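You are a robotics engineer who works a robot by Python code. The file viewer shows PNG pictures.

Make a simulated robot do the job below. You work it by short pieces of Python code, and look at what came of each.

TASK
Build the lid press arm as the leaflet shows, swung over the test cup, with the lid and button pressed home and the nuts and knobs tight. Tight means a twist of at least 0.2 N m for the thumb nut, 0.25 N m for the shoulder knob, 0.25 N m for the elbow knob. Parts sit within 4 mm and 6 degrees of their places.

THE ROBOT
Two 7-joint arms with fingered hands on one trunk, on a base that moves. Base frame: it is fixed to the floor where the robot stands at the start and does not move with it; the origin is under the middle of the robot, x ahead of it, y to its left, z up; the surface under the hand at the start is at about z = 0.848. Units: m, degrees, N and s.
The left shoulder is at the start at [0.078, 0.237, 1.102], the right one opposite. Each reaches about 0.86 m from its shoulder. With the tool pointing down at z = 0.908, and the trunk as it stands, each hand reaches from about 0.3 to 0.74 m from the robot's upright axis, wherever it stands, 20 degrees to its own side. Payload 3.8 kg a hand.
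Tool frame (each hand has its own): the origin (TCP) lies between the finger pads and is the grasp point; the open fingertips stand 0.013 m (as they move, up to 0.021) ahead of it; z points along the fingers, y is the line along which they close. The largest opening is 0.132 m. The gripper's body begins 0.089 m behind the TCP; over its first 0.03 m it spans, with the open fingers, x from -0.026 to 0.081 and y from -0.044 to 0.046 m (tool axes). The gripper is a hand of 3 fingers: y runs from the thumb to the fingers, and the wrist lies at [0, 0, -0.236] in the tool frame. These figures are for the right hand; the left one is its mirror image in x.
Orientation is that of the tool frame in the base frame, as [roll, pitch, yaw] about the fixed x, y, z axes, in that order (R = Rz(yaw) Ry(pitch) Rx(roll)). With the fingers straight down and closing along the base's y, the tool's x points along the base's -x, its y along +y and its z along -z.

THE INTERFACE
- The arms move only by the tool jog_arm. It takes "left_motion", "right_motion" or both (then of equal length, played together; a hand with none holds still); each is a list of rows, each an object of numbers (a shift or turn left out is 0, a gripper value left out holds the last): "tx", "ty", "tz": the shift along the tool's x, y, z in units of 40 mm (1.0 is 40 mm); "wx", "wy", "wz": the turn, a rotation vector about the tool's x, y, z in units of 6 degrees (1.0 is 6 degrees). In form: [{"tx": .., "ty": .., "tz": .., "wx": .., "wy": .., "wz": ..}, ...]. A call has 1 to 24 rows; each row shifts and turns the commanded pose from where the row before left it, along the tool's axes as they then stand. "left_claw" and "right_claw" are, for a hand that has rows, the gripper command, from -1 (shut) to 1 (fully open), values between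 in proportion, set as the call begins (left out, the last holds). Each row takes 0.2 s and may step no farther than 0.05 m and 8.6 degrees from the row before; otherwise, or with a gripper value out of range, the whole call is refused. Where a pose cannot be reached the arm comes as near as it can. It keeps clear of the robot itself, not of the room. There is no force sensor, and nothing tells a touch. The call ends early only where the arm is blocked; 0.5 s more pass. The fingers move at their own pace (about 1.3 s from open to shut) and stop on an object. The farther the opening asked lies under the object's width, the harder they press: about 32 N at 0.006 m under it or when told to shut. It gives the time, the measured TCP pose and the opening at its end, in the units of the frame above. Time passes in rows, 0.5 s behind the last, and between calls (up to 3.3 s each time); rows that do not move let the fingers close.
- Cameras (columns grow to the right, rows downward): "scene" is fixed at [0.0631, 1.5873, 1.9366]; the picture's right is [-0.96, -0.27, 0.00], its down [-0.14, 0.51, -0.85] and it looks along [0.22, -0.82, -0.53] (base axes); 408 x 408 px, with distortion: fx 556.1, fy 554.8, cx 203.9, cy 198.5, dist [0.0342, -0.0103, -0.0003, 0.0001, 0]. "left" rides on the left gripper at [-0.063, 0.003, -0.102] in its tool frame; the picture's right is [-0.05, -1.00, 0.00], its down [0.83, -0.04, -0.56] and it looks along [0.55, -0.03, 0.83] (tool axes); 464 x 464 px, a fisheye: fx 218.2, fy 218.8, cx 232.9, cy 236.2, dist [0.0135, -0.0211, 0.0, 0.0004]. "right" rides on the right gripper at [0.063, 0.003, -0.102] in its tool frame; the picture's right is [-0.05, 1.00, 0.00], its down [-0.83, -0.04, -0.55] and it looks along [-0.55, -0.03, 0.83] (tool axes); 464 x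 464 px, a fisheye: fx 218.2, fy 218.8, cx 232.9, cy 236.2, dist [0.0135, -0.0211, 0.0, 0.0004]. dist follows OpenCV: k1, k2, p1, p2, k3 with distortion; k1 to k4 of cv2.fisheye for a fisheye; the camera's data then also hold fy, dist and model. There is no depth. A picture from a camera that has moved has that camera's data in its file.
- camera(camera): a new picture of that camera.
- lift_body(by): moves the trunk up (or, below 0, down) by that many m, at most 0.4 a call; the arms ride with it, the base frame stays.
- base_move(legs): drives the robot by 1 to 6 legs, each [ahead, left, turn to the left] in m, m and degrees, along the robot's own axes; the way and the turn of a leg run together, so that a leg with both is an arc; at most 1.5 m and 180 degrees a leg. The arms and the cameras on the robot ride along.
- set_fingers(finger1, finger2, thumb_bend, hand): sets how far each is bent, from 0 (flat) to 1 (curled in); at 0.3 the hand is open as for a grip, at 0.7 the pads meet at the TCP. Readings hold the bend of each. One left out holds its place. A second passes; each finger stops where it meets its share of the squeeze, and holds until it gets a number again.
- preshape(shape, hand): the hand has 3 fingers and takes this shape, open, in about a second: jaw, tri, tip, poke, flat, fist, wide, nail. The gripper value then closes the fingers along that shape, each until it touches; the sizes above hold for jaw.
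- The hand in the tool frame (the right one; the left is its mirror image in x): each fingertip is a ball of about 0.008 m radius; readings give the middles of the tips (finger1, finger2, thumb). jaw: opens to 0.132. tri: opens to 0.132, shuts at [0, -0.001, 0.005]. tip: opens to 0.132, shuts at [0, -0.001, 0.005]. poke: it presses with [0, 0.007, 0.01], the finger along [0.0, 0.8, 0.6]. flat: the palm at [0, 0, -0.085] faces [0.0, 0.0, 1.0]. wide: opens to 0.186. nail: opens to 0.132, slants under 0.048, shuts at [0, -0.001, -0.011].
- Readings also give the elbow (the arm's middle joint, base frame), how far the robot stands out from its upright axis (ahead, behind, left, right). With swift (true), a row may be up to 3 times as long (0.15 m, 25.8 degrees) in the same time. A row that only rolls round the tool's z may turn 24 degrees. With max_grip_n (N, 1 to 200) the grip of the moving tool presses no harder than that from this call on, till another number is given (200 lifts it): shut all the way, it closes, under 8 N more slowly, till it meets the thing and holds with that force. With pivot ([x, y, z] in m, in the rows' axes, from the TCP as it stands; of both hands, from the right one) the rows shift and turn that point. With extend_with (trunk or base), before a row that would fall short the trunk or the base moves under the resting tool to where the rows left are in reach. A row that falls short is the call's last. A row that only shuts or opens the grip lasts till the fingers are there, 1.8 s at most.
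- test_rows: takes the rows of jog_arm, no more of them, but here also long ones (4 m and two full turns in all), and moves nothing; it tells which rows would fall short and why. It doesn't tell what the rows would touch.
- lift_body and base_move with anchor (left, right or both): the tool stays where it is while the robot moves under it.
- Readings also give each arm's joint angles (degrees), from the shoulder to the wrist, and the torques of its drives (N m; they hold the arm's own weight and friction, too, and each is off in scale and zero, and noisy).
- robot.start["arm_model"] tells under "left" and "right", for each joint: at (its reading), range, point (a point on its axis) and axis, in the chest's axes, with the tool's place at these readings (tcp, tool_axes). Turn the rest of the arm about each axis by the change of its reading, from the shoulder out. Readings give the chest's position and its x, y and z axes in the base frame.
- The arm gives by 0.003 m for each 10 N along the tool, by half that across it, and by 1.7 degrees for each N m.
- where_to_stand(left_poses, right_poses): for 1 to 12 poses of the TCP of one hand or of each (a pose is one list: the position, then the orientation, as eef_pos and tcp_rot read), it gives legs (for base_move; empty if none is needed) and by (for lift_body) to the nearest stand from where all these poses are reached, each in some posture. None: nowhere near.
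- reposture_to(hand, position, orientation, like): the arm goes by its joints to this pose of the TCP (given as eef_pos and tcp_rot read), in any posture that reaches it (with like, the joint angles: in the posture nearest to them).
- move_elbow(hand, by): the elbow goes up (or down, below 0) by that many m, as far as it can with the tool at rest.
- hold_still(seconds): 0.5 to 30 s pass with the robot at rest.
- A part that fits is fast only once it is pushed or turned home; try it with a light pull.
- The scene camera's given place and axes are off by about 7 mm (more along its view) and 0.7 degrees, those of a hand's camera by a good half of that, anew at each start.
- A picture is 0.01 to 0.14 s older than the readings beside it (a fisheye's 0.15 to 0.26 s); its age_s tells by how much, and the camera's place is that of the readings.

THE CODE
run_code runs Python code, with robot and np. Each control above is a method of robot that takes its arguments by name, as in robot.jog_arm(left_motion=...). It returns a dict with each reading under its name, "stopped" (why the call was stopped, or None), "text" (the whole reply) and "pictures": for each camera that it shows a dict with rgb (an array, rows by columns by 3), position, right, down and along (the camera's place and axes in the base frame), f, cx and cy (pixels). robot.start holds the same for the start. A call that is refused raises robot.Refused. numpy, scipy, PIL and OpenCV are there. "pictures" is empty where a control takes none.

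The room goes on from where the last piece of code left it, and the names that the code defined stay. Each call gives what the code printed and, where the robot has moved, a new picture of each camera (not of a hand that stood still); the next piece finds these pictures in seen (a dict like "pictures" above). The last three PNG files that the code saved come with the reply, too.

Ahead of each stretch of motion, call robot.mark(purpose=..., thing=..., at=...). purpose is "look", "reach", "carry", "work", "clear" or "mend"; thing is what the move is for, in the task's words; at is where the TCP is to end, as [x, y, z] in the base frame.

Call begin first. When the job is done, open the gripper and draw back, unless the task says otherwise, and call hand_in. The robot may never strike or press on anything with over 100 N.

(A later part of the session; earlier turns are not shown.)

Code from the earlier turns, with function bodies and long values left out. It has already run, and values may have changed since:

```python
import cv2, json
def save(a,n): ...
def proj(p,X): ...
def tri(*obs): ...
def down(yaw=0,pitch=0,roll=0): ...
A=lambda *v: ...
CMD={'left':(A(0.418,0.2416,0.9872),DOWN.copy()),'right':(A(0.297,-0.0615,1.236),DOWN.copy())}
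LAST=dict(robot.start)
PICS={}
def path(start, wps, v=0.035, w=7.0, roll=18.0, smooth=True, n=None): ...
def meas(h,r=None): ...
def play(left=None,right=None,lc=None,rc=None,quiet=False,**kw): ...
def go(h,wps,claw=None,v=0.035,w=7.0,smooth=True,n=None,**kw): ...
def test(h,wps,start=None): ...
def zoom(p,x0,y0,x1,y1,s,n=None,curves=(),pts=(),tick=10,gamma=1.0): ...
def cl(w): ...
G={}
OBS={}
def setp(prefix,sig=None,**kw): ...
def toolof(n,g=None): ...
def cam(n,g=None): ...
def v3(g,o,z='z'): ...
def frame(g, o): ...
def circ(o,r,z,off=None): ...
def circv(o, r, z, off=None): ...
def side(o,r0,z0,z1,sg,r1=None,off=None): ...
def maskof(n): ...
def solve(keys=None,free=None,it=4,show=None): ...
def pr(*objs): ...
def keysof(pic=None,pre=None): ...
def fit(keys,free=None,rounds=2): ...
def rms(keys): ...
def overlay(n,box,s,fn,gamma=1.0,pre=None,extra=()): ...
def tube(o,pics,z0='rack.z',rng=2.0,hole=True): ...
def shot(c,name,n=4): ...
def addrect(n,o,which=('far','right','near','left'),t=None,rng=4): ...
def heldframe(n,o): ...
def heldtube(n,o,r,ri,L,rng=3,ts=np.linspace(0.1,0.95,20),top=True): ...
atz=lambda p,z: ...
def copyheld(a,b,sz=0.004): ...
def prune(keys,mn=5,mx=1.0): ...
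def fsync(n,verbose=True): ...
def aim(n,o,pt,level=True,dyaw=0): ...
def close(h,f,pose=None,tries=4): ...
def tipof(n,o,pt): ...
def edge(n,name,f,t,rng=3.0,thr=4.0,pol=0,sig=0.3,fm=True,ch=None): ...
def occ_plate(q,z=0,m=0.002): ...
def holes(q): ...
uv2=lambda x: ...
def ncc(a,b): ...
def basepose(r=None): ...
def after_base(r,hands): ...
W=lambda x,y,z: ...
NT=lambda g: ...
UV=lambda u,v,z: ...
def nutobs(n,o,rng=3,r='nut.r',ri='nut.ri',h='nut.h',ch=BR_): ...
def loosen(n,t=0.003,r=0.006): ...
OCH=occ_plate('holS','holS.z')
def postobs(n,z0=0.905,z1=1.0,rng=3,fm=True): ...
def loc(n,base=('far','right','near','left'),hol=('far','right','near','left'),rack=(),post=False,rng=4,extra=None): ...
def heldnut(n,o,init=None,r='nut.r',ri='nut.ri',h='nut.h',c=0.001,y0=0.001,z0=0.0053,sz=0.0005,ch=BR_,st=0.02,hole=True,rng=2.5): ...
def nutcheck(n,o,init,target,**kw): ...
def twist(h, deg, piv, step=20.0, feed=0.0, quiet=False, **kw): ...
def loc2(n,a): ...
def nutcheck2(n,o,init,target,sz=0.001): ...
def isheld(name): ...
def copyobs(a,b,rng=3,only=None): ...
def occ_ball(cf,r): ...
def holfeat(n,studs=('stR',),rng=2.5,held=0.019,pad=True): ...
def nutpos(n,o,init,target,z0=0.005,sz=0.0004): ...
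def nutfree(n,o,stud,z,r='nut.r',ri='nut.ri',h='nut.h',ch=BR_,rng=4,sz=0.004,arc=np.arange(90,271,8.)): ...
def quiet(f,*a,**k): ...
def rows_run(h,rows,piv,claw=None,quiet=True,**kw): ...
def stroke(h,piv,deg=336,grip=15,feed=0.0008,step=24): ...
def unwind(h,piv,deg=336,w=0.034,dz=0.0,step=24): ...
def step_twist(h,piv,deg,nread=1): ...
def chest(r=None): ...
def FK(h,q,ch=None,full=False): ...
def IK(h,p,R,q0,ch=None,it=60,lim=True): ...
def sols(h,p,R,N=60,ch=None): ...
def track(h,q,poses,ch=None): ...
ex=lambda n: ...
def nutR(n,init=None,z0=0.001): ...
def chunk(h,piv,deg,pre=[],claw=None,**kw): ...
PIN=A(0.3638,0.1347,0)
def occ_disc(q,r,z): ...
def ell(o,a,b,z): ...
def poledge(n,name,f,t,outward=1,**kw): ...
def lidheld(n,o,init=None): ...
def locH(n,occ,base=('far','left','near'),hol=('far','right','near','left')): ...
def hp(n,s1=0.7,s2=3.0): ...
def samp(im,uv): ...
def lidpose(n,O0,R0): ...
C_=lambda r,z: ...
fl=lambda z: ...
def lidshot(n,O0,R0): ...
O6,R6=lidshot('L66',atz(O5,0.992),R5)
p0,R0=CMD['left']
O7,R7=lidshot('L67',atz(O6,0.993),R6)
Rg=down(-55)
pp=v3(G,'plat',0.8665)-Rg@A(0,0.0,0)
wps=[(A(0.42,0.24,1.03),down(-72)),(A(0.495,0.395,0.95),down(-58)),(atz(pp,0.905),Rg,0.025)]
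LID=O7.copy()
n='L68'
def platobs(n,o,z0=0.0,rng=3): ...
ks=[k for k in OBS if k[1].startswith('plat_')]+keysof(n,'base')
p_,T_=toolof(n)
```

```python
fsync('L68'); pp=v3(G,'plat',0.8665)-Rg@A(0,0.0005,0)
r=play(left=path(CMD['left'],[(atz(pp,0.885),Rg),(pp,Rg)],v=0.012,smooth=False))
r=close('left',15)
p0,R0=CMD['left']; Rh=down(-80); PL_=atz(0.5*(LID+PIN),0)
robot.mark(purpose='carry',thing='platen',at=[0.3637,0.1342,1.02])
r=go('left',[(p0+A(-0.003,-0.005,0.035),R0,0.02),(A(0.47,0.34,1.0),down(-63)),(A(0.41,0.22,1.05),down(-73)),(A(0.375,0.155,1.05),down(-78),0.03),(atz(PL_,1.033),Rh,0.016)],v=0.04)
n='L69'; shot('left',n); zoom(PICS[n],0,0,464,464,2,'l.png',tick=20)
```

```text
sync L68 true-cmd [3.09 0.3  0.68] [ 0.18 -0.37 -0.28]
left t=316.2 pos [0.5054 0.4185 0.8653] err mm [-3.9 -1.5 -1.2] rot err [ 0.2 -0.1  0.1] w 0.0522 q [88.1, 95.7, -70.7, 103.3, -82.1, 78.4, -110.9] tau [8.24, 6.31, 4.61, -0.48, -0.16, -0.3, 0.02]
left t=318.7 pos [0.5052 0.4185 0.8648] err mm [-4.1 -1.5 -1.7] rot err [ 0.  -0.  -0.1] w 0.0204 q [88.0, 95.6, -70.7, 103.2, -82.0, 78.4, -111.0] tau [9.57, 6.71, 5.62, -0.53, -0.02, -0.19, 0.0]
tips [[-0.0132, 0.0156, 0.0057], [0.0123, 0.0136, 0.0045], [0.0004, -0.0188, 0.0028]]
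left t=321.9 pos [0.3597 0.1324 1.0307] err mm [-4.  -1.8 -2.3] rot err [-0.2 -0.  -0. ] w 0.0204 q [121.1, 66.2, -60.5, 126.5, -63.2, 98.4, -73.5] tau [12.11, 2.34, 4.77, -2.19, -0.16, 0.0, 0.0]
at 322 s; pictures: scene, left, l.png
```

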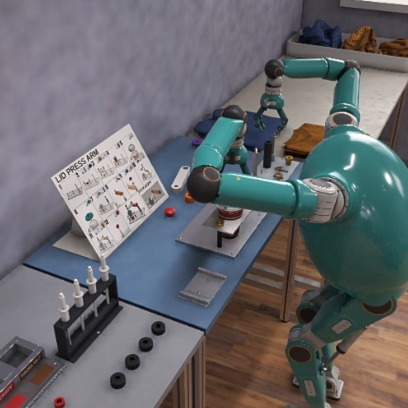

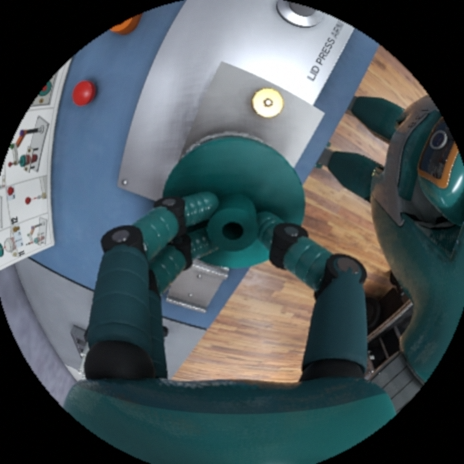

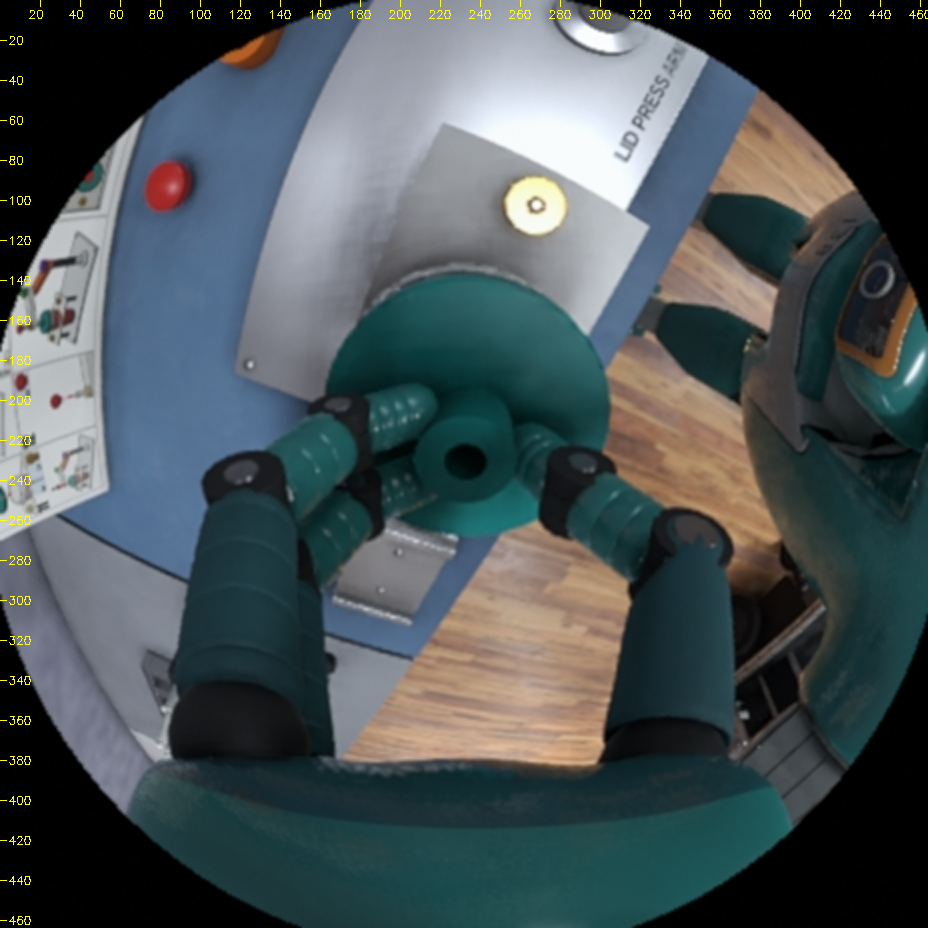

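```python
def platheld(n,o,z=-0.0035):
    setp(o,x=0,y=0.0,z=(z,0.002),rx=(0,0.04),ry=(0,0.04)); q=heldframe(n,o); dz=G['plat.z']-G['plat.zh']
    edge(n,o+'_h',circ(q,0.0059,0),np.arange(0,360,15.),rng=3,fm=False,thr=2)
    edge(n,o+'_o',circv(q,'plat.r',dz-0.0005),np.r_[np.arange(150,205,4.)],rng=4,fm=False,ch=(1,-0.3,0))
    edge(n,o+'_b',circv(q,'plat.r',dz-0.0072),np.r_[np.arange(-68,69,4.)],rng=4,fm=False,ch=(1,-0.3,0))
    edge(n,o+'_r',circv(q,'plat.r',dz-0.0005),np.r_[np.arange(-112,-84,4.),np.arange(84,112,4.)],rng=3,fm=False,ch=(1,-0.3,0),thr=20)
    fit(keysof(n,o+'_'),free=[o+'.'],rounds=3); rms(keysof(n,o+'_')); pr(o); return q
q=platheld(n,'hpl')
locH(n,[occ_disc(q,0.050,-0.025),occ_disc('cupS',0.049,0.976)],base=('far','near','left'),hol=('far','right','near'))
for pt in ((0,0,0),(0,0,-0.0297)):
    X,ax=tipof(n,'hpl',pt); print(X.round(4),((X-PL_)*1e3).round(1),'tilt',np.degrees(ax[:2]).round(1))
overlay(n,(110,40,350,290),3.6,'a.png')
```

```text
L69/hpl_h 24 0.28; L69/hpl_o 13 0.64; L69/hpl_b 35 0.81; L69/hpl_r 4 0.21
hpl x=-1.4(0.1) y=0.3(0.1) z=-4.2(0.1) rx=7.4(2.6) ry=7.4(2.0)
L69/base_far 38 0.13; L69/base_near 18 0.22; L69/base_left 18 0.15; L69/holS_far 14 0.61; L69/holS_right 50 0.14; L69/holS_near 16 0.18
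pL69 tx=1.2(0.1) ty=0.1(0.2) tz=1.1(0.1) rx=1.4(1.0) ry=5.3(0.9) rz=0.3(0.8)
[0.3634 0.1324 1.036 ] [  -0.3   -1.8 1036. ] tilt [ 1.  -0.3]
[0.3628 0.1326 1.0063] [  -0.8   -1.6 1006.3] tilt [ 1.  -0.3]
at 322 s; pictures: a.png
```

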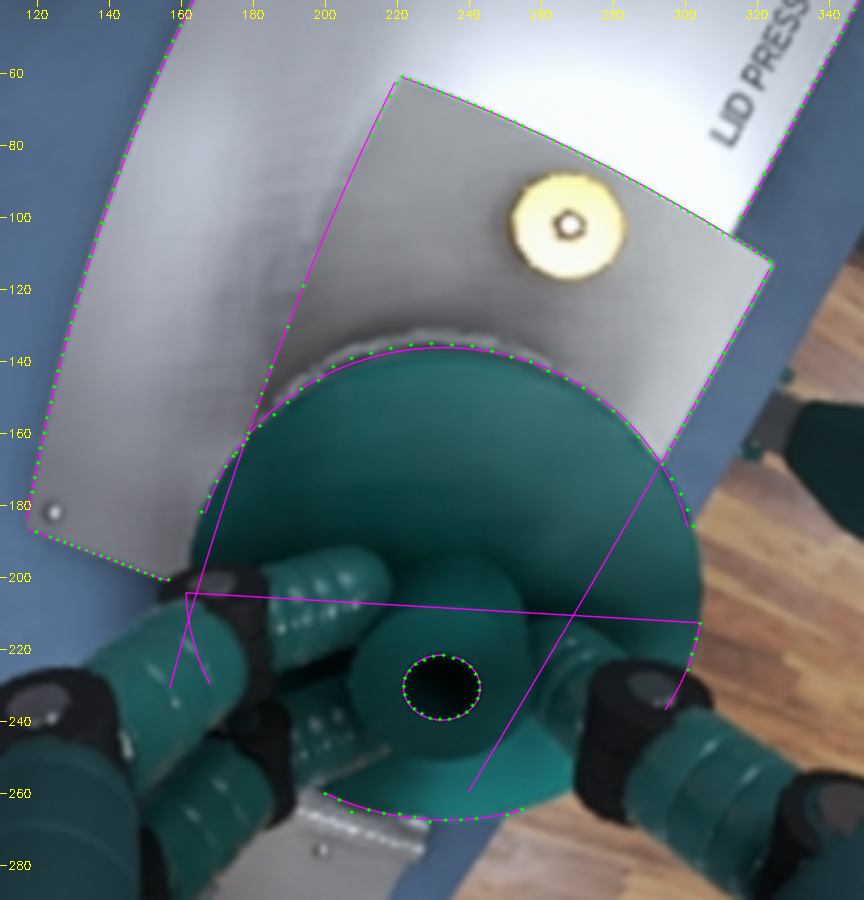

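```python
fsync(n); f=aim(n,'hpl',(0,0,-0.0297))
r=go('left',[f(atz(PL_,0.999))+(0.005,),f(atz(PL_,0.9908))+(0.004,)],smooth=False)
p0,R0=CMD['left']
robot.mark(purpose='clear',thing='platen',at=[0.364,0.134,1.06])
r=play(left=[(p0,R0)]*2+path((p0,R0),[(p0+A(0,0,0.04),R0)],v=0.02,smooth=False),lc=cl(0.06))
n='L70'; shot('left',n)
setp('platS',x=(PL_[0],0.003),y=(PL_[1],0.003),dz=(0.9921-0.8397,0.0015))
quiet(locH,n,[occ_disc('platS',0.050,0.997),occ_disc('cupS',0.049,0.976)],base=('far','near','left'),hol=('far','right','near'))
def platS(n):
    PICS[n]['occ']=[]; Z=lambda k,d=0:(lambda g:g['plat.'+k]+g['platS.dz']+d)
    edge(n,'platS_o',circv('platS','plat.r',Z('z',-0.0005)),np.r_[np.arange(140,221,4.)],rng=3,fm=False,ch=(1,-0.3,0))
    edge(n,'platS_b',circv('platS','plat.r',Z('z',-0.0072)),np.arange(-66,67,5.),rng=3,fm=False,ch=(1,-0.3,0))
    edge(n,'platS_h',circ('platS',0.0059,Z('zh')),np.arange(0,360,15.),rng=3,fm=False,thr=2)
    fit(keysof(n,'platS'),free=['platS.'],rounds=3); rms(keysof(n,'platS')); pr('platS')
platS(n); overlay(n,(130,60,340,270),4,'a.png')
```

```text
sync L69 true-cmd [-0.86 -0.46 -1.25] [-0.05  0.53 -0.16]
left t=323.6 pos [0.3601 0.1343 1.0154] err mm [-3.1 -1.2 -0.9] rot err [-0.1  0.   0. ] w 0.0204 q [119.3, 66.7, -60.9, 128.8, -65.7, 96.9, -73.0] tau [11.76, 2.17, 4.9, -2.06, -0.05, -0.1, -0.01]
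left t=325.9 pos [0.361  0.1342 1.0554] err mm [-2.2 -1.3 -0.9] rot err [-0.3  0.1  0. ] w 0.0596 q [123.3, 66.8, -59.2, 124.8, -61.0, 100.2, -74.3] tau [12.8, 1.5, 4.62, -3.03, 0.02, 0.02, -0.04]
L70/platS_o 21 0.20; L70/platS_b 27 0.39; L70/platS_h 24 0.37
platS x=363.1(0.1) y=134.5(0.1) dz=147.9(0.2)
at 326 s; pictures: scene, left, a.png
```

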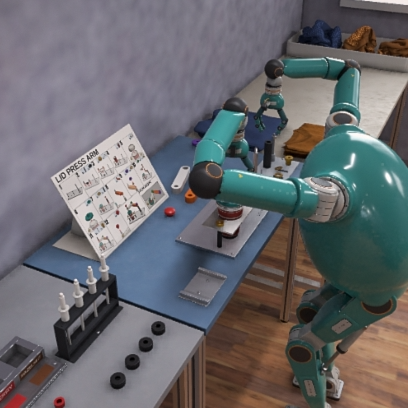

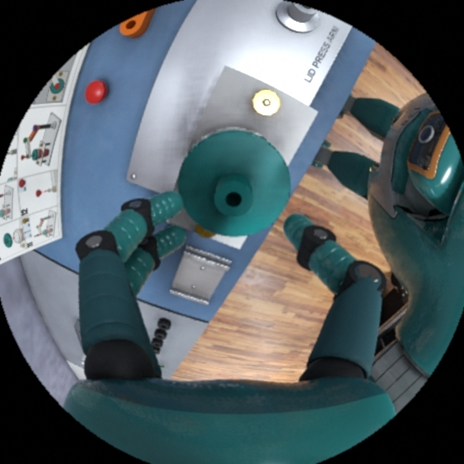

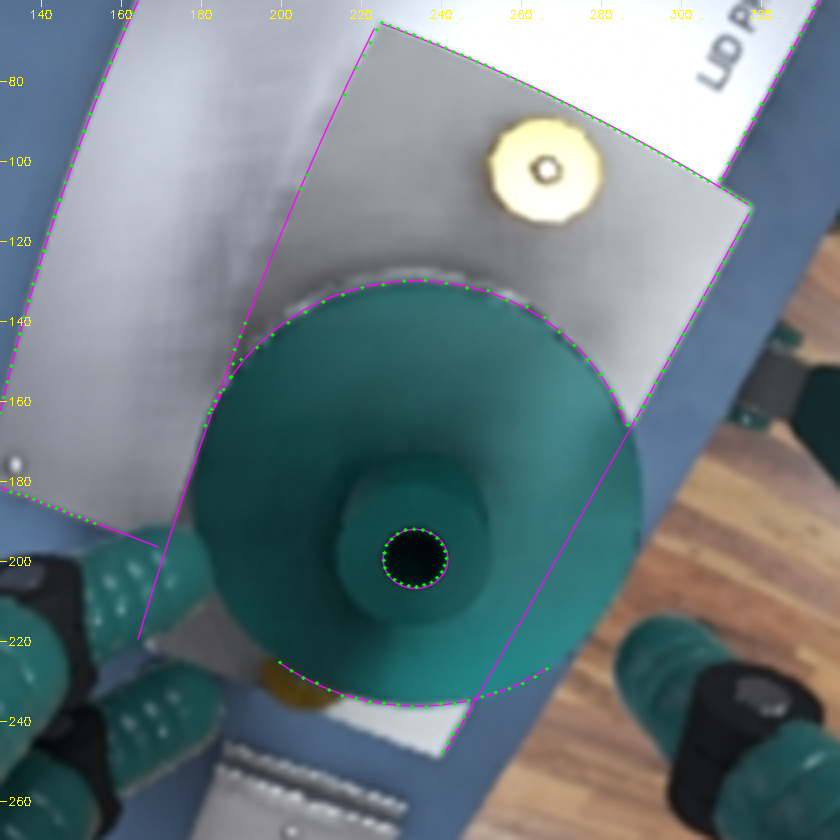

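```python
n='R56'; shot('right',n); loosen(n); PICS[n]['occ']=[]
addrect(n,'rack',rng=4); addrect(n,'base',('right',),rng=4)
ks=keysof(n); fit(ks,free=['p'+n+'.'],rounds=3); prune(ks); rms(keysof(n)); pr('p'+n)
setp('slv2',x=(0.3216,0.005),y=(-0.3538,0.005),z=(0.9582,0.002),r=(0.0156,0.0003),ri=(0.008,0.0003))
tube('slv2',[n],rng=3); fit(keysof(n,'slv2'),free=['slv2.'],rounds=3); rms(keysof(n,'slv2')); pr('slv2','sleeve')
overlay(n,(120,20,290,280),4,'a.png')
zoom(PICS[n],135,50,215,230,6,'b.png',gamma=0.8)
```

```text
R56/rack_far 40 0.14; R56/rack_right 28 0.71; R56/rack_near 36 0.08; R56/rack_left 39 0.14; R56/base_right 20 0.26
pR56 tx=-0.2(0.3) ty=-2.4(0.3) tz=1.0(0.1) rx=0.8(1.4) ry=0.0(1.4) rz=-0.6(1.0)
R56/slv2_s1 14 0.11; R56/slv2_s-1 14 0.12; R56/slv2_t 11 0.07; R56/slv2_b 9 0.07; R56/slv2_h 18 0.12
slv2 x=321.3(0.1) y=-354.4(0.2) z=958.0(0.6) r=15.8(0.1) ri=8.1(0.1)
sleeve x=321.6(0.4) y=-353.8(0.4) z=958.2(0.5) r=15.6(0.1) ri=8.0(0.1)
at 326 s; pictures: a.png, b.png
```

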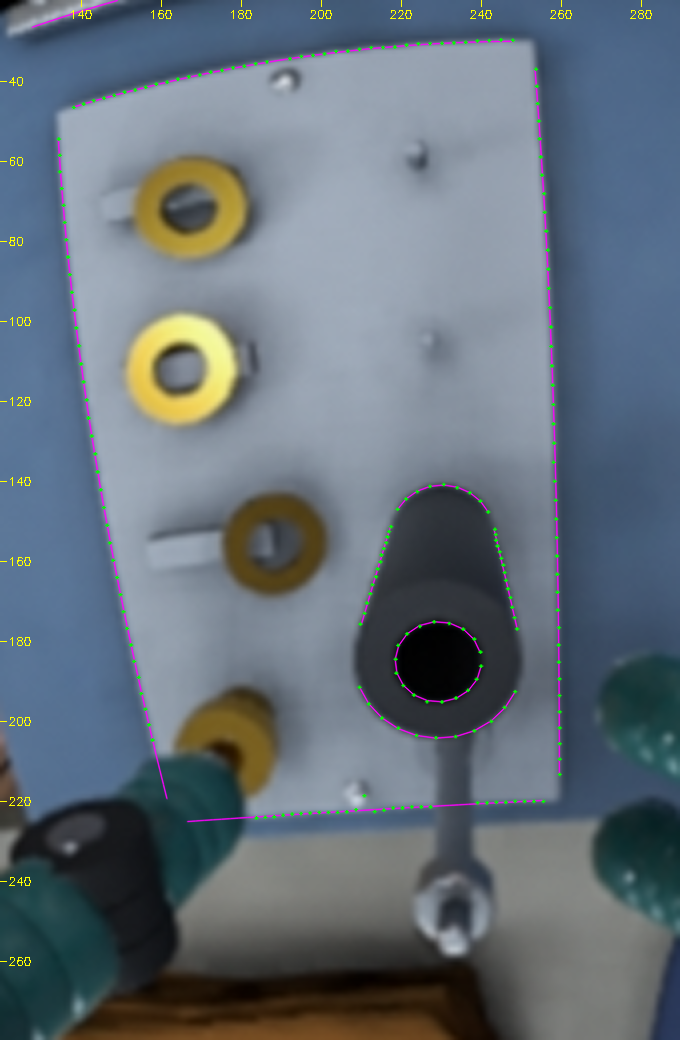

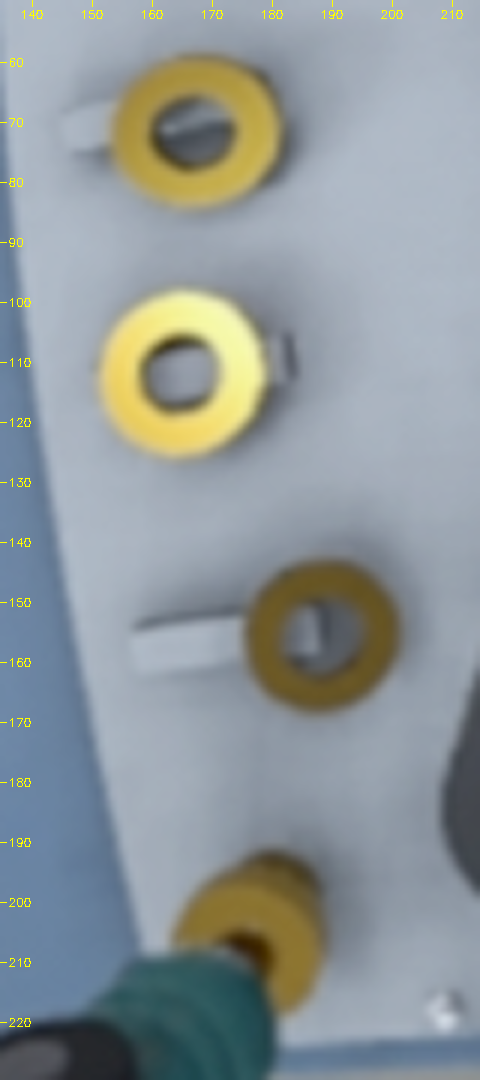

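```python
fsync('R56'); fsync('L70')
Rg=down(-101.4); ps=v3(G,'slv2',0.946)-Rg@A(0,-0.0005,0)
POST=A(0.328,-0.094,0)
test('right',[(ps,Rg),(atz(ps,1.0),Rg),(A(0.325,-0.25,1.14),Rg),(A(0.328,-0.14,1.18),Rg),(atz(POST,1.175),Rg),(atz(POST,0.997),Rg)])
PL=path(CMD['left'],[(A(0.375,0.16,1.075),down(-78)),(A(0.44,0.29,1.08),down(-65))],v=0.04)
PR=path(CMD['right'],[(atz(ps,0.985),Rg),(ps,Rg)],v=0.014)
robot.mark(purpose='reach',thing='sleeve',at=[float(x) for x in ps])
r=play(left=PL,right=PR,rc=cl(0.054))
r=close('right',16)
shot('right','R57'); zoom(PICS['R57'],0,0,464,464,2,'r.png',tick=20)
```

```text
sync R56 true-cmd [-2.03 -1.52  2.05] [-0.26  0.1  -0.07]
sync L70 true-cmd [-0.17 -0.44  0.32] [ 0.03  0.64 -0.12]
every row is in reach
right fingertips at the last pose, as now bent (base frame): [[0.363, -0.087, 0.99], [0.358, -0.11, 0.99], [0.297, -0.086, 0.991]]
left t=328.0 pos [0.4369 0.2904 1.0785] err mm [-3.1  0.4 -1.5] rot err [ 0.1  0.  -0.2] w 0.0596 q [116.5, 88.9, -58.4, 112.3, -63.9, 108.7, -93.7] tau [10.71, 2.15, 4.6, -1.4, -0.12, -0.09, 0.03]
right t=328.0 pos [ 0.3229 -0.3526  0.9467] err mm [1.1 1.9 0.7] rot err [-0.2  0.   0. ] w 0.0548 q [108.0, 113.5, -77.6, 130.4, 106.9, -84.9, 47.9] tau [5.02, 3.05, 5.78, -1.47, 0.03, -0.06, -0.02]
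right t=330.8 pos [ 0.3229 -0.3526  0.9467] err mm [1.1 1.9 0.7] rot err [-0.2  0.   0. ] w 0.0249 q [108.0, 113.5, -77.6, 130.4, 106.9, -84.9, 47.9] tau [5.45, 3.2, 5.91, -1.65, 0.04, -0.06, -0.01]
tips [[0.0117, 0.0175, 0.0053], [-0.0121, 0.0184, 0.0049], [-0.0001, -0.0211, 0.0027]]
at 331 s; pictures: scene, right, left, r.png
```

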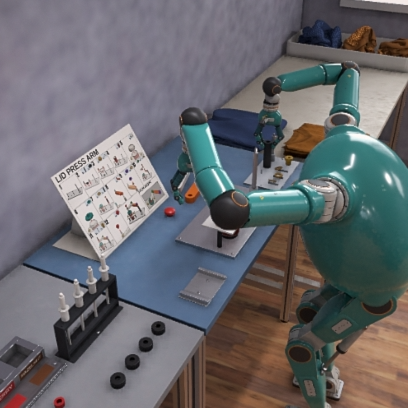

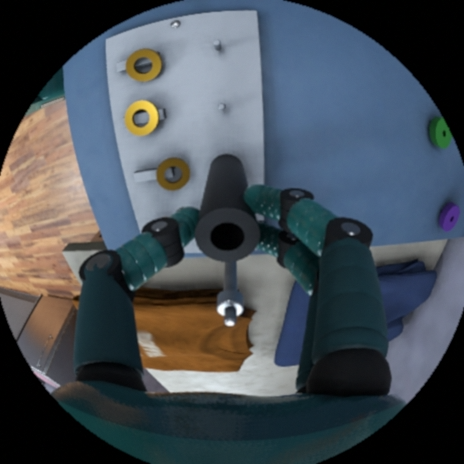

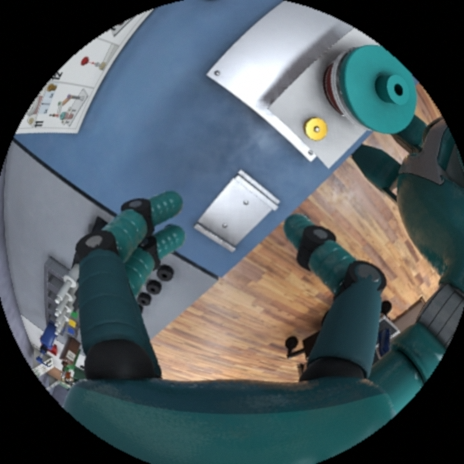

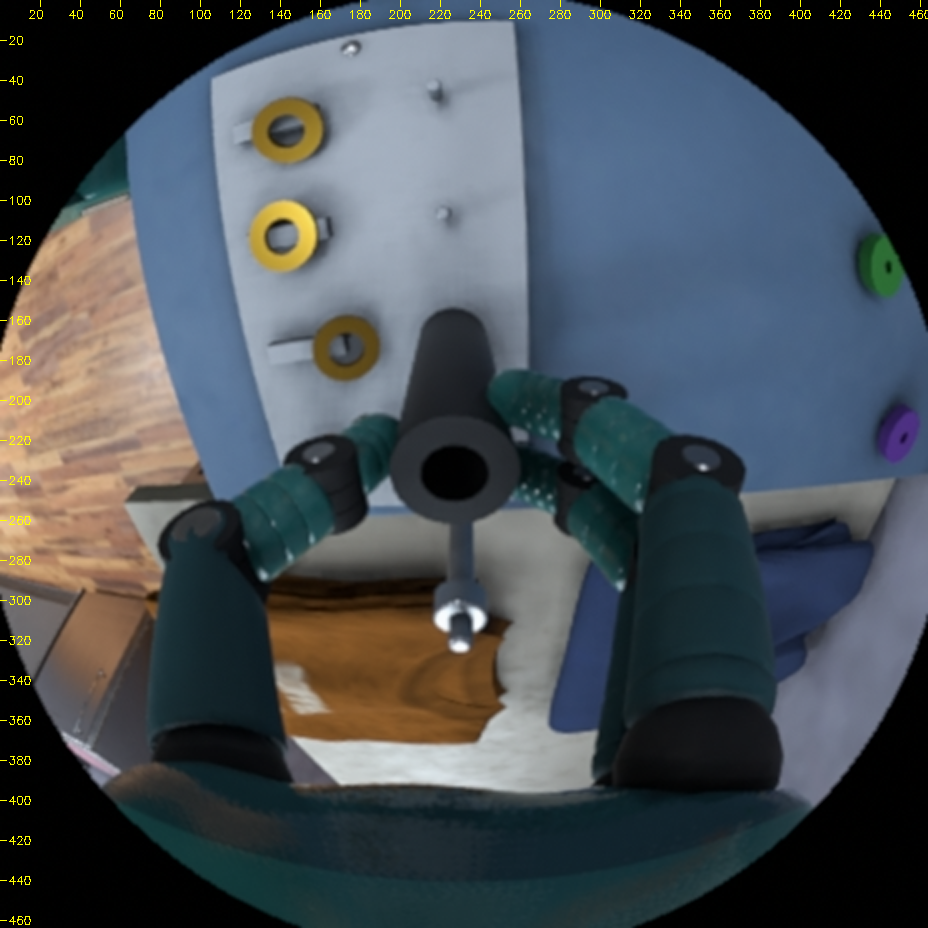

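```python
ims=[]
for m in [k for k in PICS if PICS[k].get('cam') in('left','right')]:
    c=cam(m); X=atz(POST,1.05); u=proj(c,X[None])[0]; d=np.linalg.norm(X-c['position']); a=np.degrees(np.arccos((X-c['position'])@c['along']/d))
    if a<58 and u[1]<375 and d<0.45: print(m,u.round(0),d.round(3),'elev %.0f'%np.degrees(np.arcsin((c['position'][2]-1.05)/d)),len(keysof(m)))
```

```text
R0 [207. 174.] 0.303 elev 72 53
R2 [283. 334.] 0.236 elev 29 17
R2b [281. 340.] 0.236 elev 28 25
R23 [210.  45.] 0.197 elev 73 2
R24 [416. 229.] 0.329 elev 35 2
R27 [387. 130.] 0.24 elev 51 14
at 331 s; pictures: none, as the robot has not moved
```

```python
ims=[]
for m in ('R2b','R27','R24','R0','R23','R2'):
    c=cam(m); X=atz(POST,1.045); u=proj(c,X[None])[0].astype(int)
    im=zoom(PICS[m],u[0]-22,u[1]-22,u[0]+22,u[1]+22,8,curves=[proj(c,circ('post',0.0078,z_)(G,None,np.arange(0,361,10.))) for z_ in (1.03,1.058)]); cv2.putText(im,m,(30,340),0,0.6,(255,255,0),1); ims.append(im)
save(np.vstack([np.hstack(ims[:3]),np.hstack(ims[3:])]),'a.png')
print([k for k in OBS if k[1].startswith(('post','foot'))]); pr('post','foot')
```

```text
[('L0', 'post_s1'), ('L0', 'post_s-1'), ('R0', 'post_s1'), ('R0', 'post_s-1'), ('R2b', 'post_s1'), ('R2b', 'post_s-1'), ('R12', 'foot_b'), ('R12', 'foot_c'), ('R12', 'post_s1'), ('R12', 'post_s-1'), ('R13', 'foot_b'), ('R13', 'foot_c'), ('R13', 'post_s1'), ('R13', 'post_s-1'), ('R15', 'foot_b'), ('L18', 'post_s1'), ('L18', 'post_s-1'), ('L19', 'post_s1'), ('L19', 'post_s-1'), ('L20', 'post_s1'), ('L20', 'post_s-1'), ('R27', 'post_s1'), ('R27', 'post_s-1')]
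post x=327.8(0.3) y=-95.0(0.3) r=7.9(0.0) z0=890.0(0.0) z1=1030.0(0.0)
foot r=30.6(0.1) z=856.0(0.0) rc=16.2(0.1) zc=897.9(0.8)
at 331 s; pictures: a.png
```

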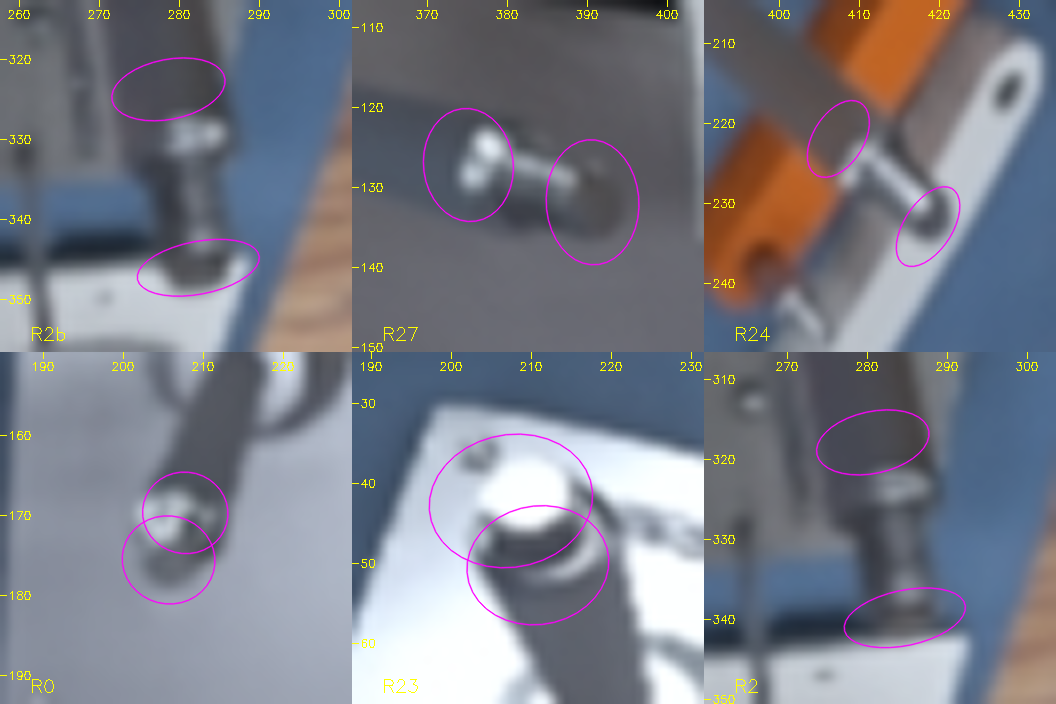

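```python
p0,R0=CMD['right']
robot.mark(purpose='carry',thing='sleeve',at=[0.328,-0.094,0.997])
r=go('right',[(p0+A(0,0,0.035),R0,0.014),(A(0.323,-0.32,1.06),R0),(A(0.326,-0.2,1.175),R0),(A(0.328,-0.12,1.185),R0,0.03),(atz(POST,1.172),R0,0.016)],v=0.04)
n='R58'; shot('right',n); zoom(PICS[n],0,0,464,464,2,'r.png',tick=20)
setp('hsl',x=0,y=-0.0005,z=(-0.012,0.002),rx=(0,0.05),ry=(0,0.05)); SL=G['slv2.z']-G['rack.z']
q=heldtube(n,'hsl','slv2.r','slv2.ri',SL,rng=4,ts=np.linspace(0.3,0.95,20)); fit(keysof(n,'hsl'),free=['hsl.'],rounds=3); rms(keysof(n,'hsl')); pr('hsl')
overlay(n,(170,100,290,270),6,'a.png',gamma=0.7)
```

```text
right t=334.2 pos [ 0.33   -0.0905  1.17  ] err mm [ 2.   3.5 -2. ] rot err [-0.2  0.  -0. ] w 0.0244 q [143.8, 64.9, -66.5, 109.3, 132.6, -107.0, 92.7] tau [9.86, 1.82, 5.06, -3.19, -0.03, 0.0, 0.0]
R58/hsl_s1 20 0.13; R58/hsl_s-1 15 0.91; R58/hsl_b 13 0.20; R58/hsl_t 15 0.14; R58/hsl_h 24 0.26
hsl x=-0.4(0.1) y=1.0(0.0) z=-12.1(0.2) rx=26.5(0.7) ry=16.1(1.3)
at 335 s; pictures: scene, right, r.png, a.png
```

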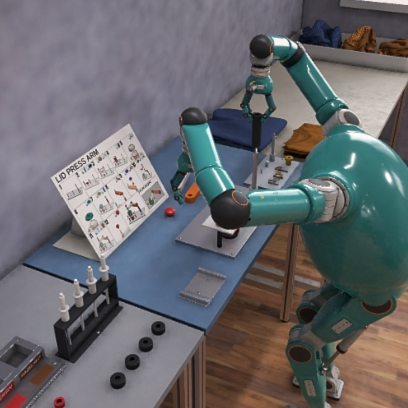

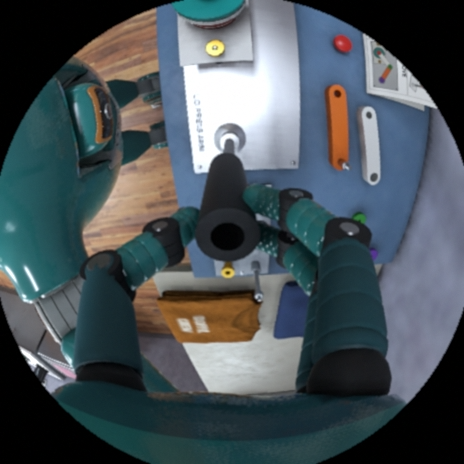

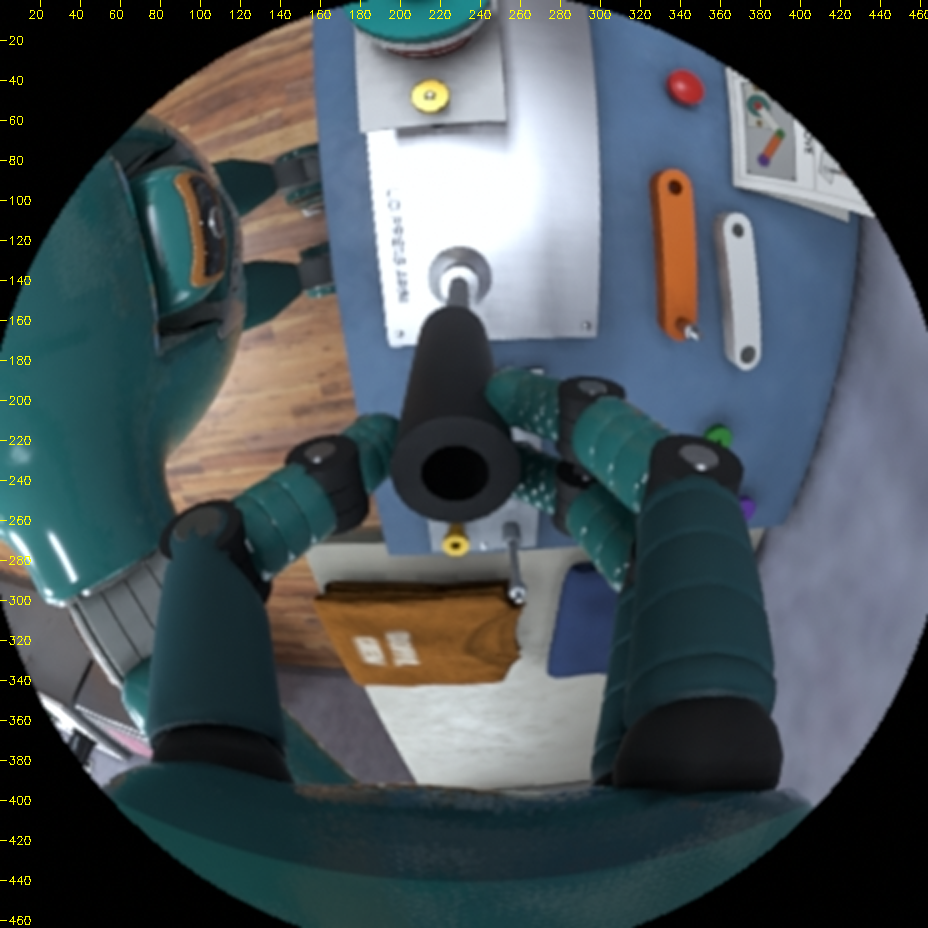

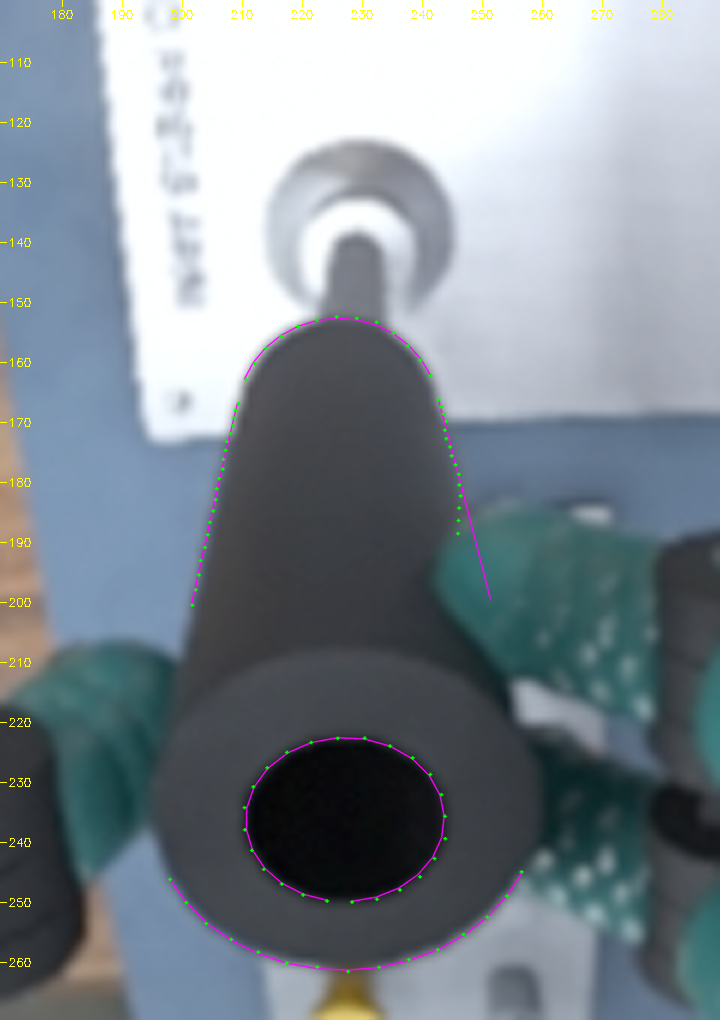

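```python
def occ_tube(q,r,L):
    def oc(c,X):
        O,R=frame(G,q); a=R.T@(c-O); b=(X-O)@R; hid=np.zeros(len(X),bool)
        for zz in np.linspace(-L,0,15):
            s=(zz-a[2])/(b[:,2]-a[2]); p=a+(b-a)*s[:,None]; hid|=(s>0)&(s<1)&(np.hypot(p[:,0],p[:,1])<r)
        return hid
    return oc
locH(n,[occ_tube(q,0.019,SL)],base=('far','right','near'),hol=('far','right','near'))
for k in [k for k in OBS if k[1].startswith(('post_','foot_'))]: del OBS[k]
setp('post',x=(0.3278,0.003),y=(-0.094,0.003),r=(0.0078,0.0003))
def postfoot(m,z1=1.03,foot=True):
    oc=PICS[m].get('occ',[]); PICS[m]['occ']=[o for o in oc if m=='R58' and o is not OCH]
    for sg in (1,-1):
        edge(m,'post_s%d'%sg,side('post','post.r',0.905,z1,sg),np.linspace(0.0,1,16),rng=3,fm=True)
        edge(m,'post_c%d'%sg,side('post','foot.rc',0.865,0.895,sg),np.linspace(0.0,1,8),rng=2.5,fm=True)
    edge(m,'post_f',circv('post','foot.r',lambda g:g['base.z']+0.002),np.arange(-100,101,8.),rng=2.5,fm=True)
    PICS[m]['occ']=oc
for m in ('R47','R48b','R52','R54','R58','R27'): postfoot(m)
ks=[k for k in OBS if k[1].startswith('post_')]; fit(ks,free=['post.x','post.y','post.r','foot.r'],rounds=3); prune(ks,mx=0.9); ks=[k for k in OBS if k[1].startswith('post_')]; solve(ks,free=['post.x','post.y','post.r','foot.r']); rms(ks); pr('post','foot')
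POST=v3(G,'post',0.0)
for pt in ((0,0,0),(0,0,-SL)):
    X,ax=tipof(n,'hsl',pt); print(X.round(4),((X-POST)*1e3).round(1),'tilt',np.degrees(ax[:2]).round(1))
save(np.hstack([overlay('R58',(200,110,260,170),8,None,pre='post'),overlay('R47',(330,130,450,250),4,None,pre='post')]),'a.png')
```

```text
R58/base_far 49 0.33; R58/base_right 35 0.25; R58/base_near 32 0.23; R58/holS_far 24 1.01; R58/holS_right 50 0.28; R58/holS_near 26 0.42
pR58 tx=2.6(0.4) ty=-1.7(0.4) tz=1.6(0.3) rx=-1.3(1.2) ry=4.5(1.2) rz=-1.7(1.0)
pruned ('R47', 'post_f') 19
pruned ('R52', 'post_s-1') 4
pruned ('R52', 'post_c-1') 0
pruned ('R27', 'post_c1') 4
R47/post_s1 13 0.23; R47/post_c1 8 0.44; R47/post_s-1 11 0.33; R47/post_c-1 8 0.30; R48b/post_s1 12 0.76; R48b/post_c1 8 0.18; R48b/post_s-1 9 1.21; R48b/post_c-1 8 0.37; R48b/post_f 16 1.22; R52/post_s1 11 0.42; R52/post_c1 8 0.31; R52/post_f 6 0.40; R54/post_s1 9 1.17; R54/post_c1 8 0.60; R54/post_s-1 7 0.87; R54/post_c-1 8 0.55; R54/post_f 7 0.90; R58/post_s1 8 0.32; R58/post_c1 8 0.79; R58/post_s-1 9 0.38; R58/post_c-1 8 0.08; R58/post_f 26 0.43; R27/post_s1 16 0.65; R27/post_s-1 16 0.74; R27/post_c-1 6 1.07; R27/post_f 26 0.43
post x=328.0(0.0) y=-96.0(0.1) r=7.8(0.0) z0=890.0(0.0) z1=1030.0(0.0)
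foot r=30.6(0.1) z=856.0(0.0) rc=15.9(0.1) zc=897.9(0.8)
[ 0.3319 -0.0921  1.1847] [   3.8    3.9 1184.7] tilt [ 1.7 -0.9]
[ 0.3286 -0.0904  1.0732] [   0.6    5.7 1073.2] tilt [ 1.7 -0.9]
at 335 s; pictures: a.png
```

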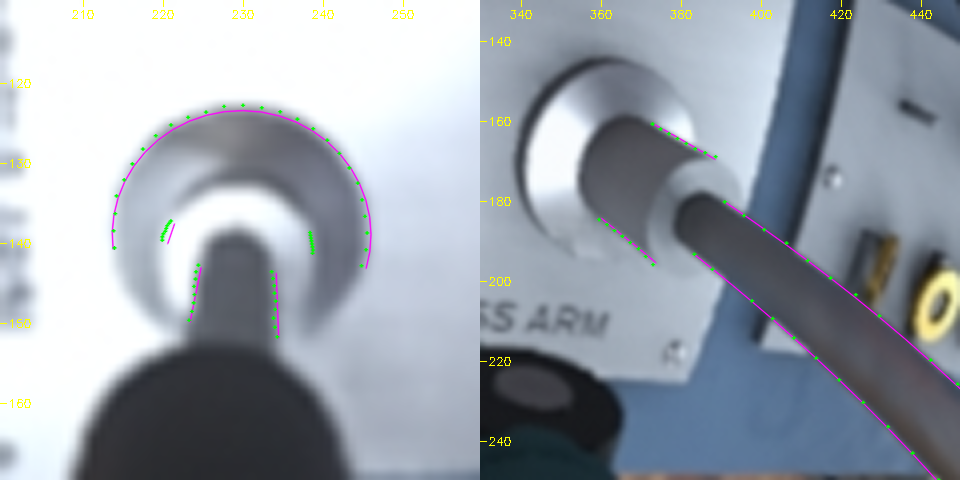

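```python
POST=A(0.328,-0.0952,0); G['post.y']=-0.0952
fsync(n); f=aim(n,'hsl',(0,0,-SL))
r=go('right',[f(atz(POST,1.064))+(0.004,),f(atz(POST,1.049))+(0.005,)],smooth=False)
def sleeveshot(n,prev):
    shot('right',n); o='hsl'+n[1:]; copyheld(prev,o); q=heldtube(n,o,'slv2.r','slv2.ri',SL,rng=4,ts=np.linspace(0.45,0.95,20)); fit(keysof(n,o),free=[o+'.'],rounds=3); pr(o)
    quiet(locH,n,[occ_tube(q,0.019,SL)],base=('far','right','near'),hol=('right','near'))
    for pt in ((0,0,0),(0,0,-SL)):
        X,ax=tipof(n,o,pt); print(X.round(4),((X-POST)*1e3).round(1),'tilt',np.degrees(ax[:2]).round(1))
    print('true-cmd',((toolof(n)[0]-CMD['right'][0])*1e3).round(1),LAST['right_joint torques'])
    overlay(n,(170,100,290,270),5,'a.png',gamma=0.7); return o
o=sleeveshot('R59','hsl')
```

```text
sync R58 true-cmd [2.87 2.42 0.54] [-0.33  0.35 -0.19]
right t=336.1 pos [ 0.3273 -0.0947  1.1462] err mm [-0.1  0.2 -2.2] rot err [-0.1  0.4 -0.2] w 0.0233 q [141.9, 66.3, -66.7, 114.6, 130.6, -104.3, 94.2] tau [10.2, 2.3, 4.99, -3.53, -0.04, -0.04, -0.02]
hsl59 x=-0.4(0.1) y=0.6(0.0) z=-11.9(0.2) rx=12.4(0.8) ry=16.0(1.3)
[ 0.3276 -0.0942  1.1603] [  -0.4    1.  1160.3] tilt [-0.4  0.2]
[ 0.3283 -0.0946  1.0488] [   0.3    0.6 1048.8] tilt [-0.4  0.2]
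true-cmd [-0.1  0.9  0. ] [10.58, 2.17, 5.04, -3.67, 0.0, -0.11, -0.04]
at 337 s; pictures: scene, right, a.png
```

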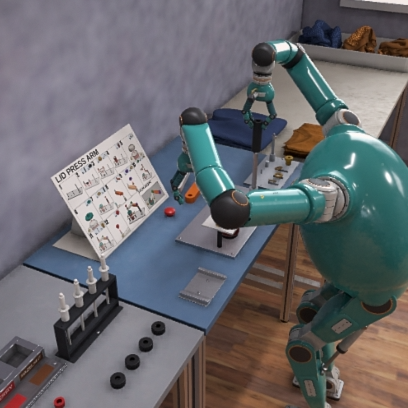

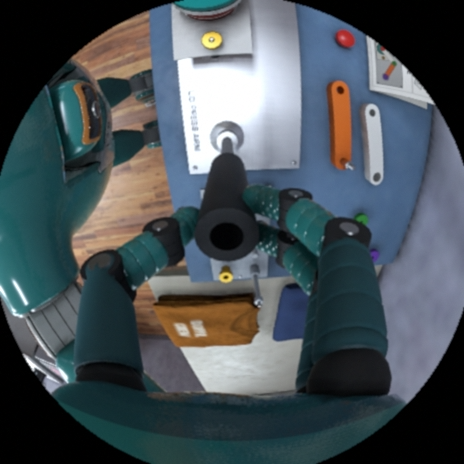

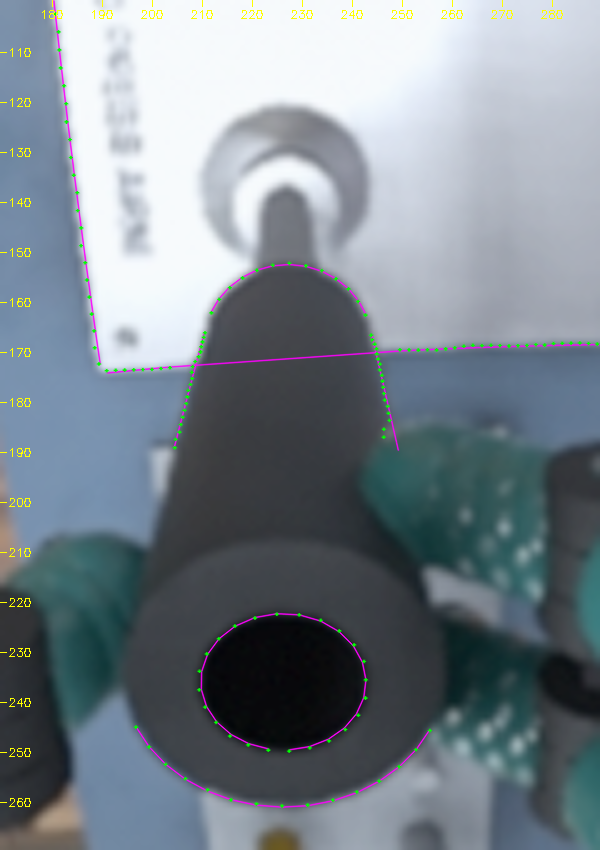

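```python
p0,R0=CMD['right']; e0=meas('right')[0]-p0
r=go('right',[(p0+A(0,-0.0005,-0.022),R0)],v=0.006,smooth=False)
e1=meas('right')[0]-CMD['right'][0]; print((e1-e0)*1e3)
if (e1-e0)[2]<0.0025:
    p0=CMD['right'][0]; dz=1.0268-0.8975
    r=go('right',[(p0+A(0.0003,-0.0005,-dz+0.012),R0,0.02),(p0+A(0.0003,-0.0005,-dz-0.0005),R0,0.006)],smooth=False)
o=sleeveshot('R60',o)
```

```text
right t=337.7 pos [ 0.324  -0.0953  1.1252] err mm [-3.4  0.1 -1.2] rot err [-0.1  0.4 -0.2] w 0.0233 q [139.7, 67.1, -67.1, 118.1, 129.0, -101.8, 95.1] tau [10.35, 2.32, 5.21, -3.35, -0.03, -0.1, -0.01]
[-3.4  0.   0.7]
right t=339.8 pos [ 0.3269 -0.0936  0.9981] err mm [-0.8  2.3  1.5] rot err [ 0.  -0.   0.1] w 0.0234 q [127.9, 67.1, -73.9, 132.6, 113.8, -88.0, 100.4] tau [7.54, 2.28, 2.05, -0.56, 0.29, -1.08, -0.02]
hsl60 x=-3.2(0.2) y=0.8(0.0) z=-10.6(0.2) rx=27.2(0.8) ry=32.8(1.5)
[ 0.3268 -0.0976  1.0091] [  -1.2   -2.4 1009.1] tilt [-0.4 -1.2]
[ 0.3276 -0.0953  0.8976] [ -0.4  -0.1 897.6] tilt [-0.4 -1.2]
true-cmd [-0.8  1.4  1.9] [7.47, 2.48, 2.02, -0.57, 0.23, -1.02, -0.05]
at 340 s; pictures: scene, right, a.png
```

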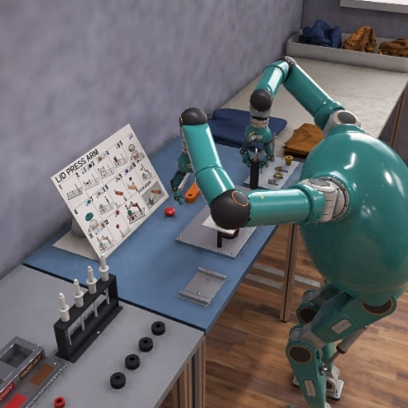

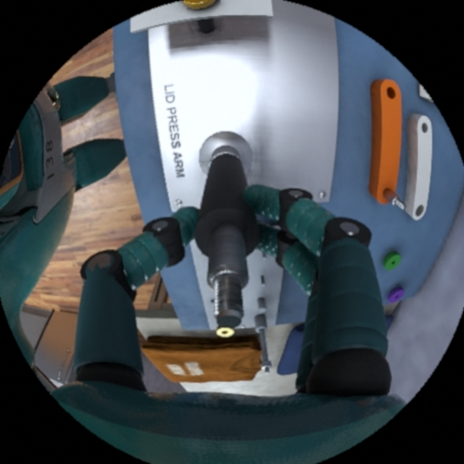

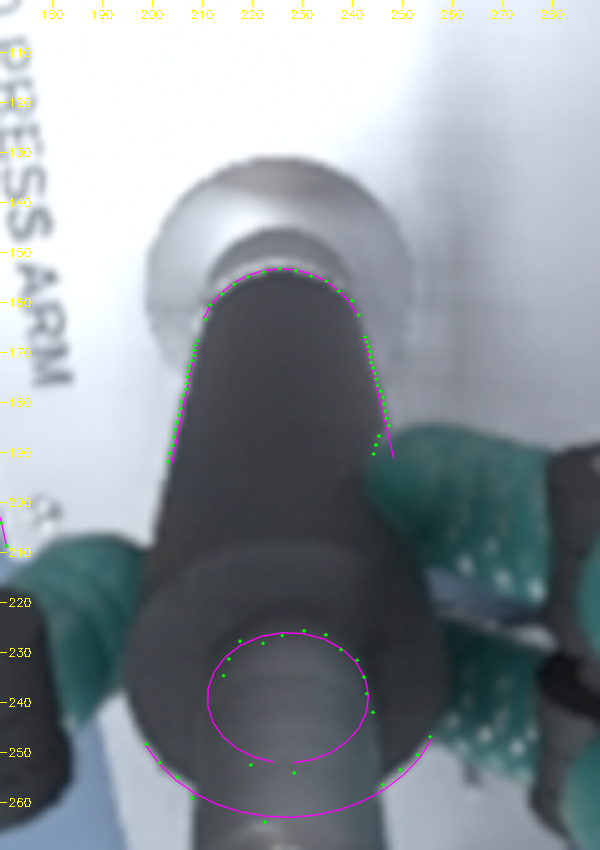

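```python
W0={'w1':(0.27,-0.235),'w2':(0.26,-0.28),'w3':(0.27,-0.335)}
px={'w1':{'R56':(166.7,71.7),'R57':(143.7,65),'R27':(233.5,123)},'w2':{'R56':(165,112),'R57':(141.7,118),'R27':(205.5,128)},'w3':{'R56':(188.5,155.5),'R57':(173,174),'R27':(179.5,148.7)}}
if 'pR57.tx' in G:
    loosen('R57'); PICS['R57']['occ']=[]; addrect('R57','rack',('far','near','left'),rng=4); fit(keysof('R57','rack'),free=['pR57.'],rounds=3); rms(keysof('R57'))
rows_=[]
for w in px:
    X,e=tri(*[(cam(m),uv) for m,uv in px[w].items()]); print(w,X.round(4),(e*1e3).round(1)); W0[w]=X
    ims=[]
    for m in [k for k in PICS if PICS[k].get('cam')=='right']:
        c=cam(m); u=proj(c,X[None])[0]; d=np.linalg.norm(X-c['position']); a=np.degrees(np.arccos((X-c['position'])@c['along']/d))
        if a<58 and u[1]<375 and d<0.3 and w=='w2': print('  ',m,u.round(0),d.round(3),'elev %.0f'%np.degrees(np.arcsin((c['position'][2]-X[2])/d)),len(keysof(m)))
```

```text
R57/rack_far 28 0.12; R57/rack_near 36 0.32; R57/rack_left 33 0.52
w1 [ 0.2809 -0.2363  0.8571] [0.5 0.6 0.6]
w2 [ 0.265  -0.2821  0.858 ] [0.4 0.4 0.3]
   R3 [324. 114.] 0.169 elev 67 16
   R4 [322. 111.] 0.169 elev 67 12
   R10 [316. 183.] 0.178 elev 61 8
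   R11 [319. 183.] 0.179 elev 60 8
   R55 [166. 114.] 0.265 elev 74 0
   R56 [165. 112.] 0.265 elev 74 10
   R57 [141. 118.] 0.204 elev 67 3
w3 [ 0.2733 -0.3415  0.8541] [0.1 0.5 0.4]
at 340 s; pictures: none, as the robot has not moved
```

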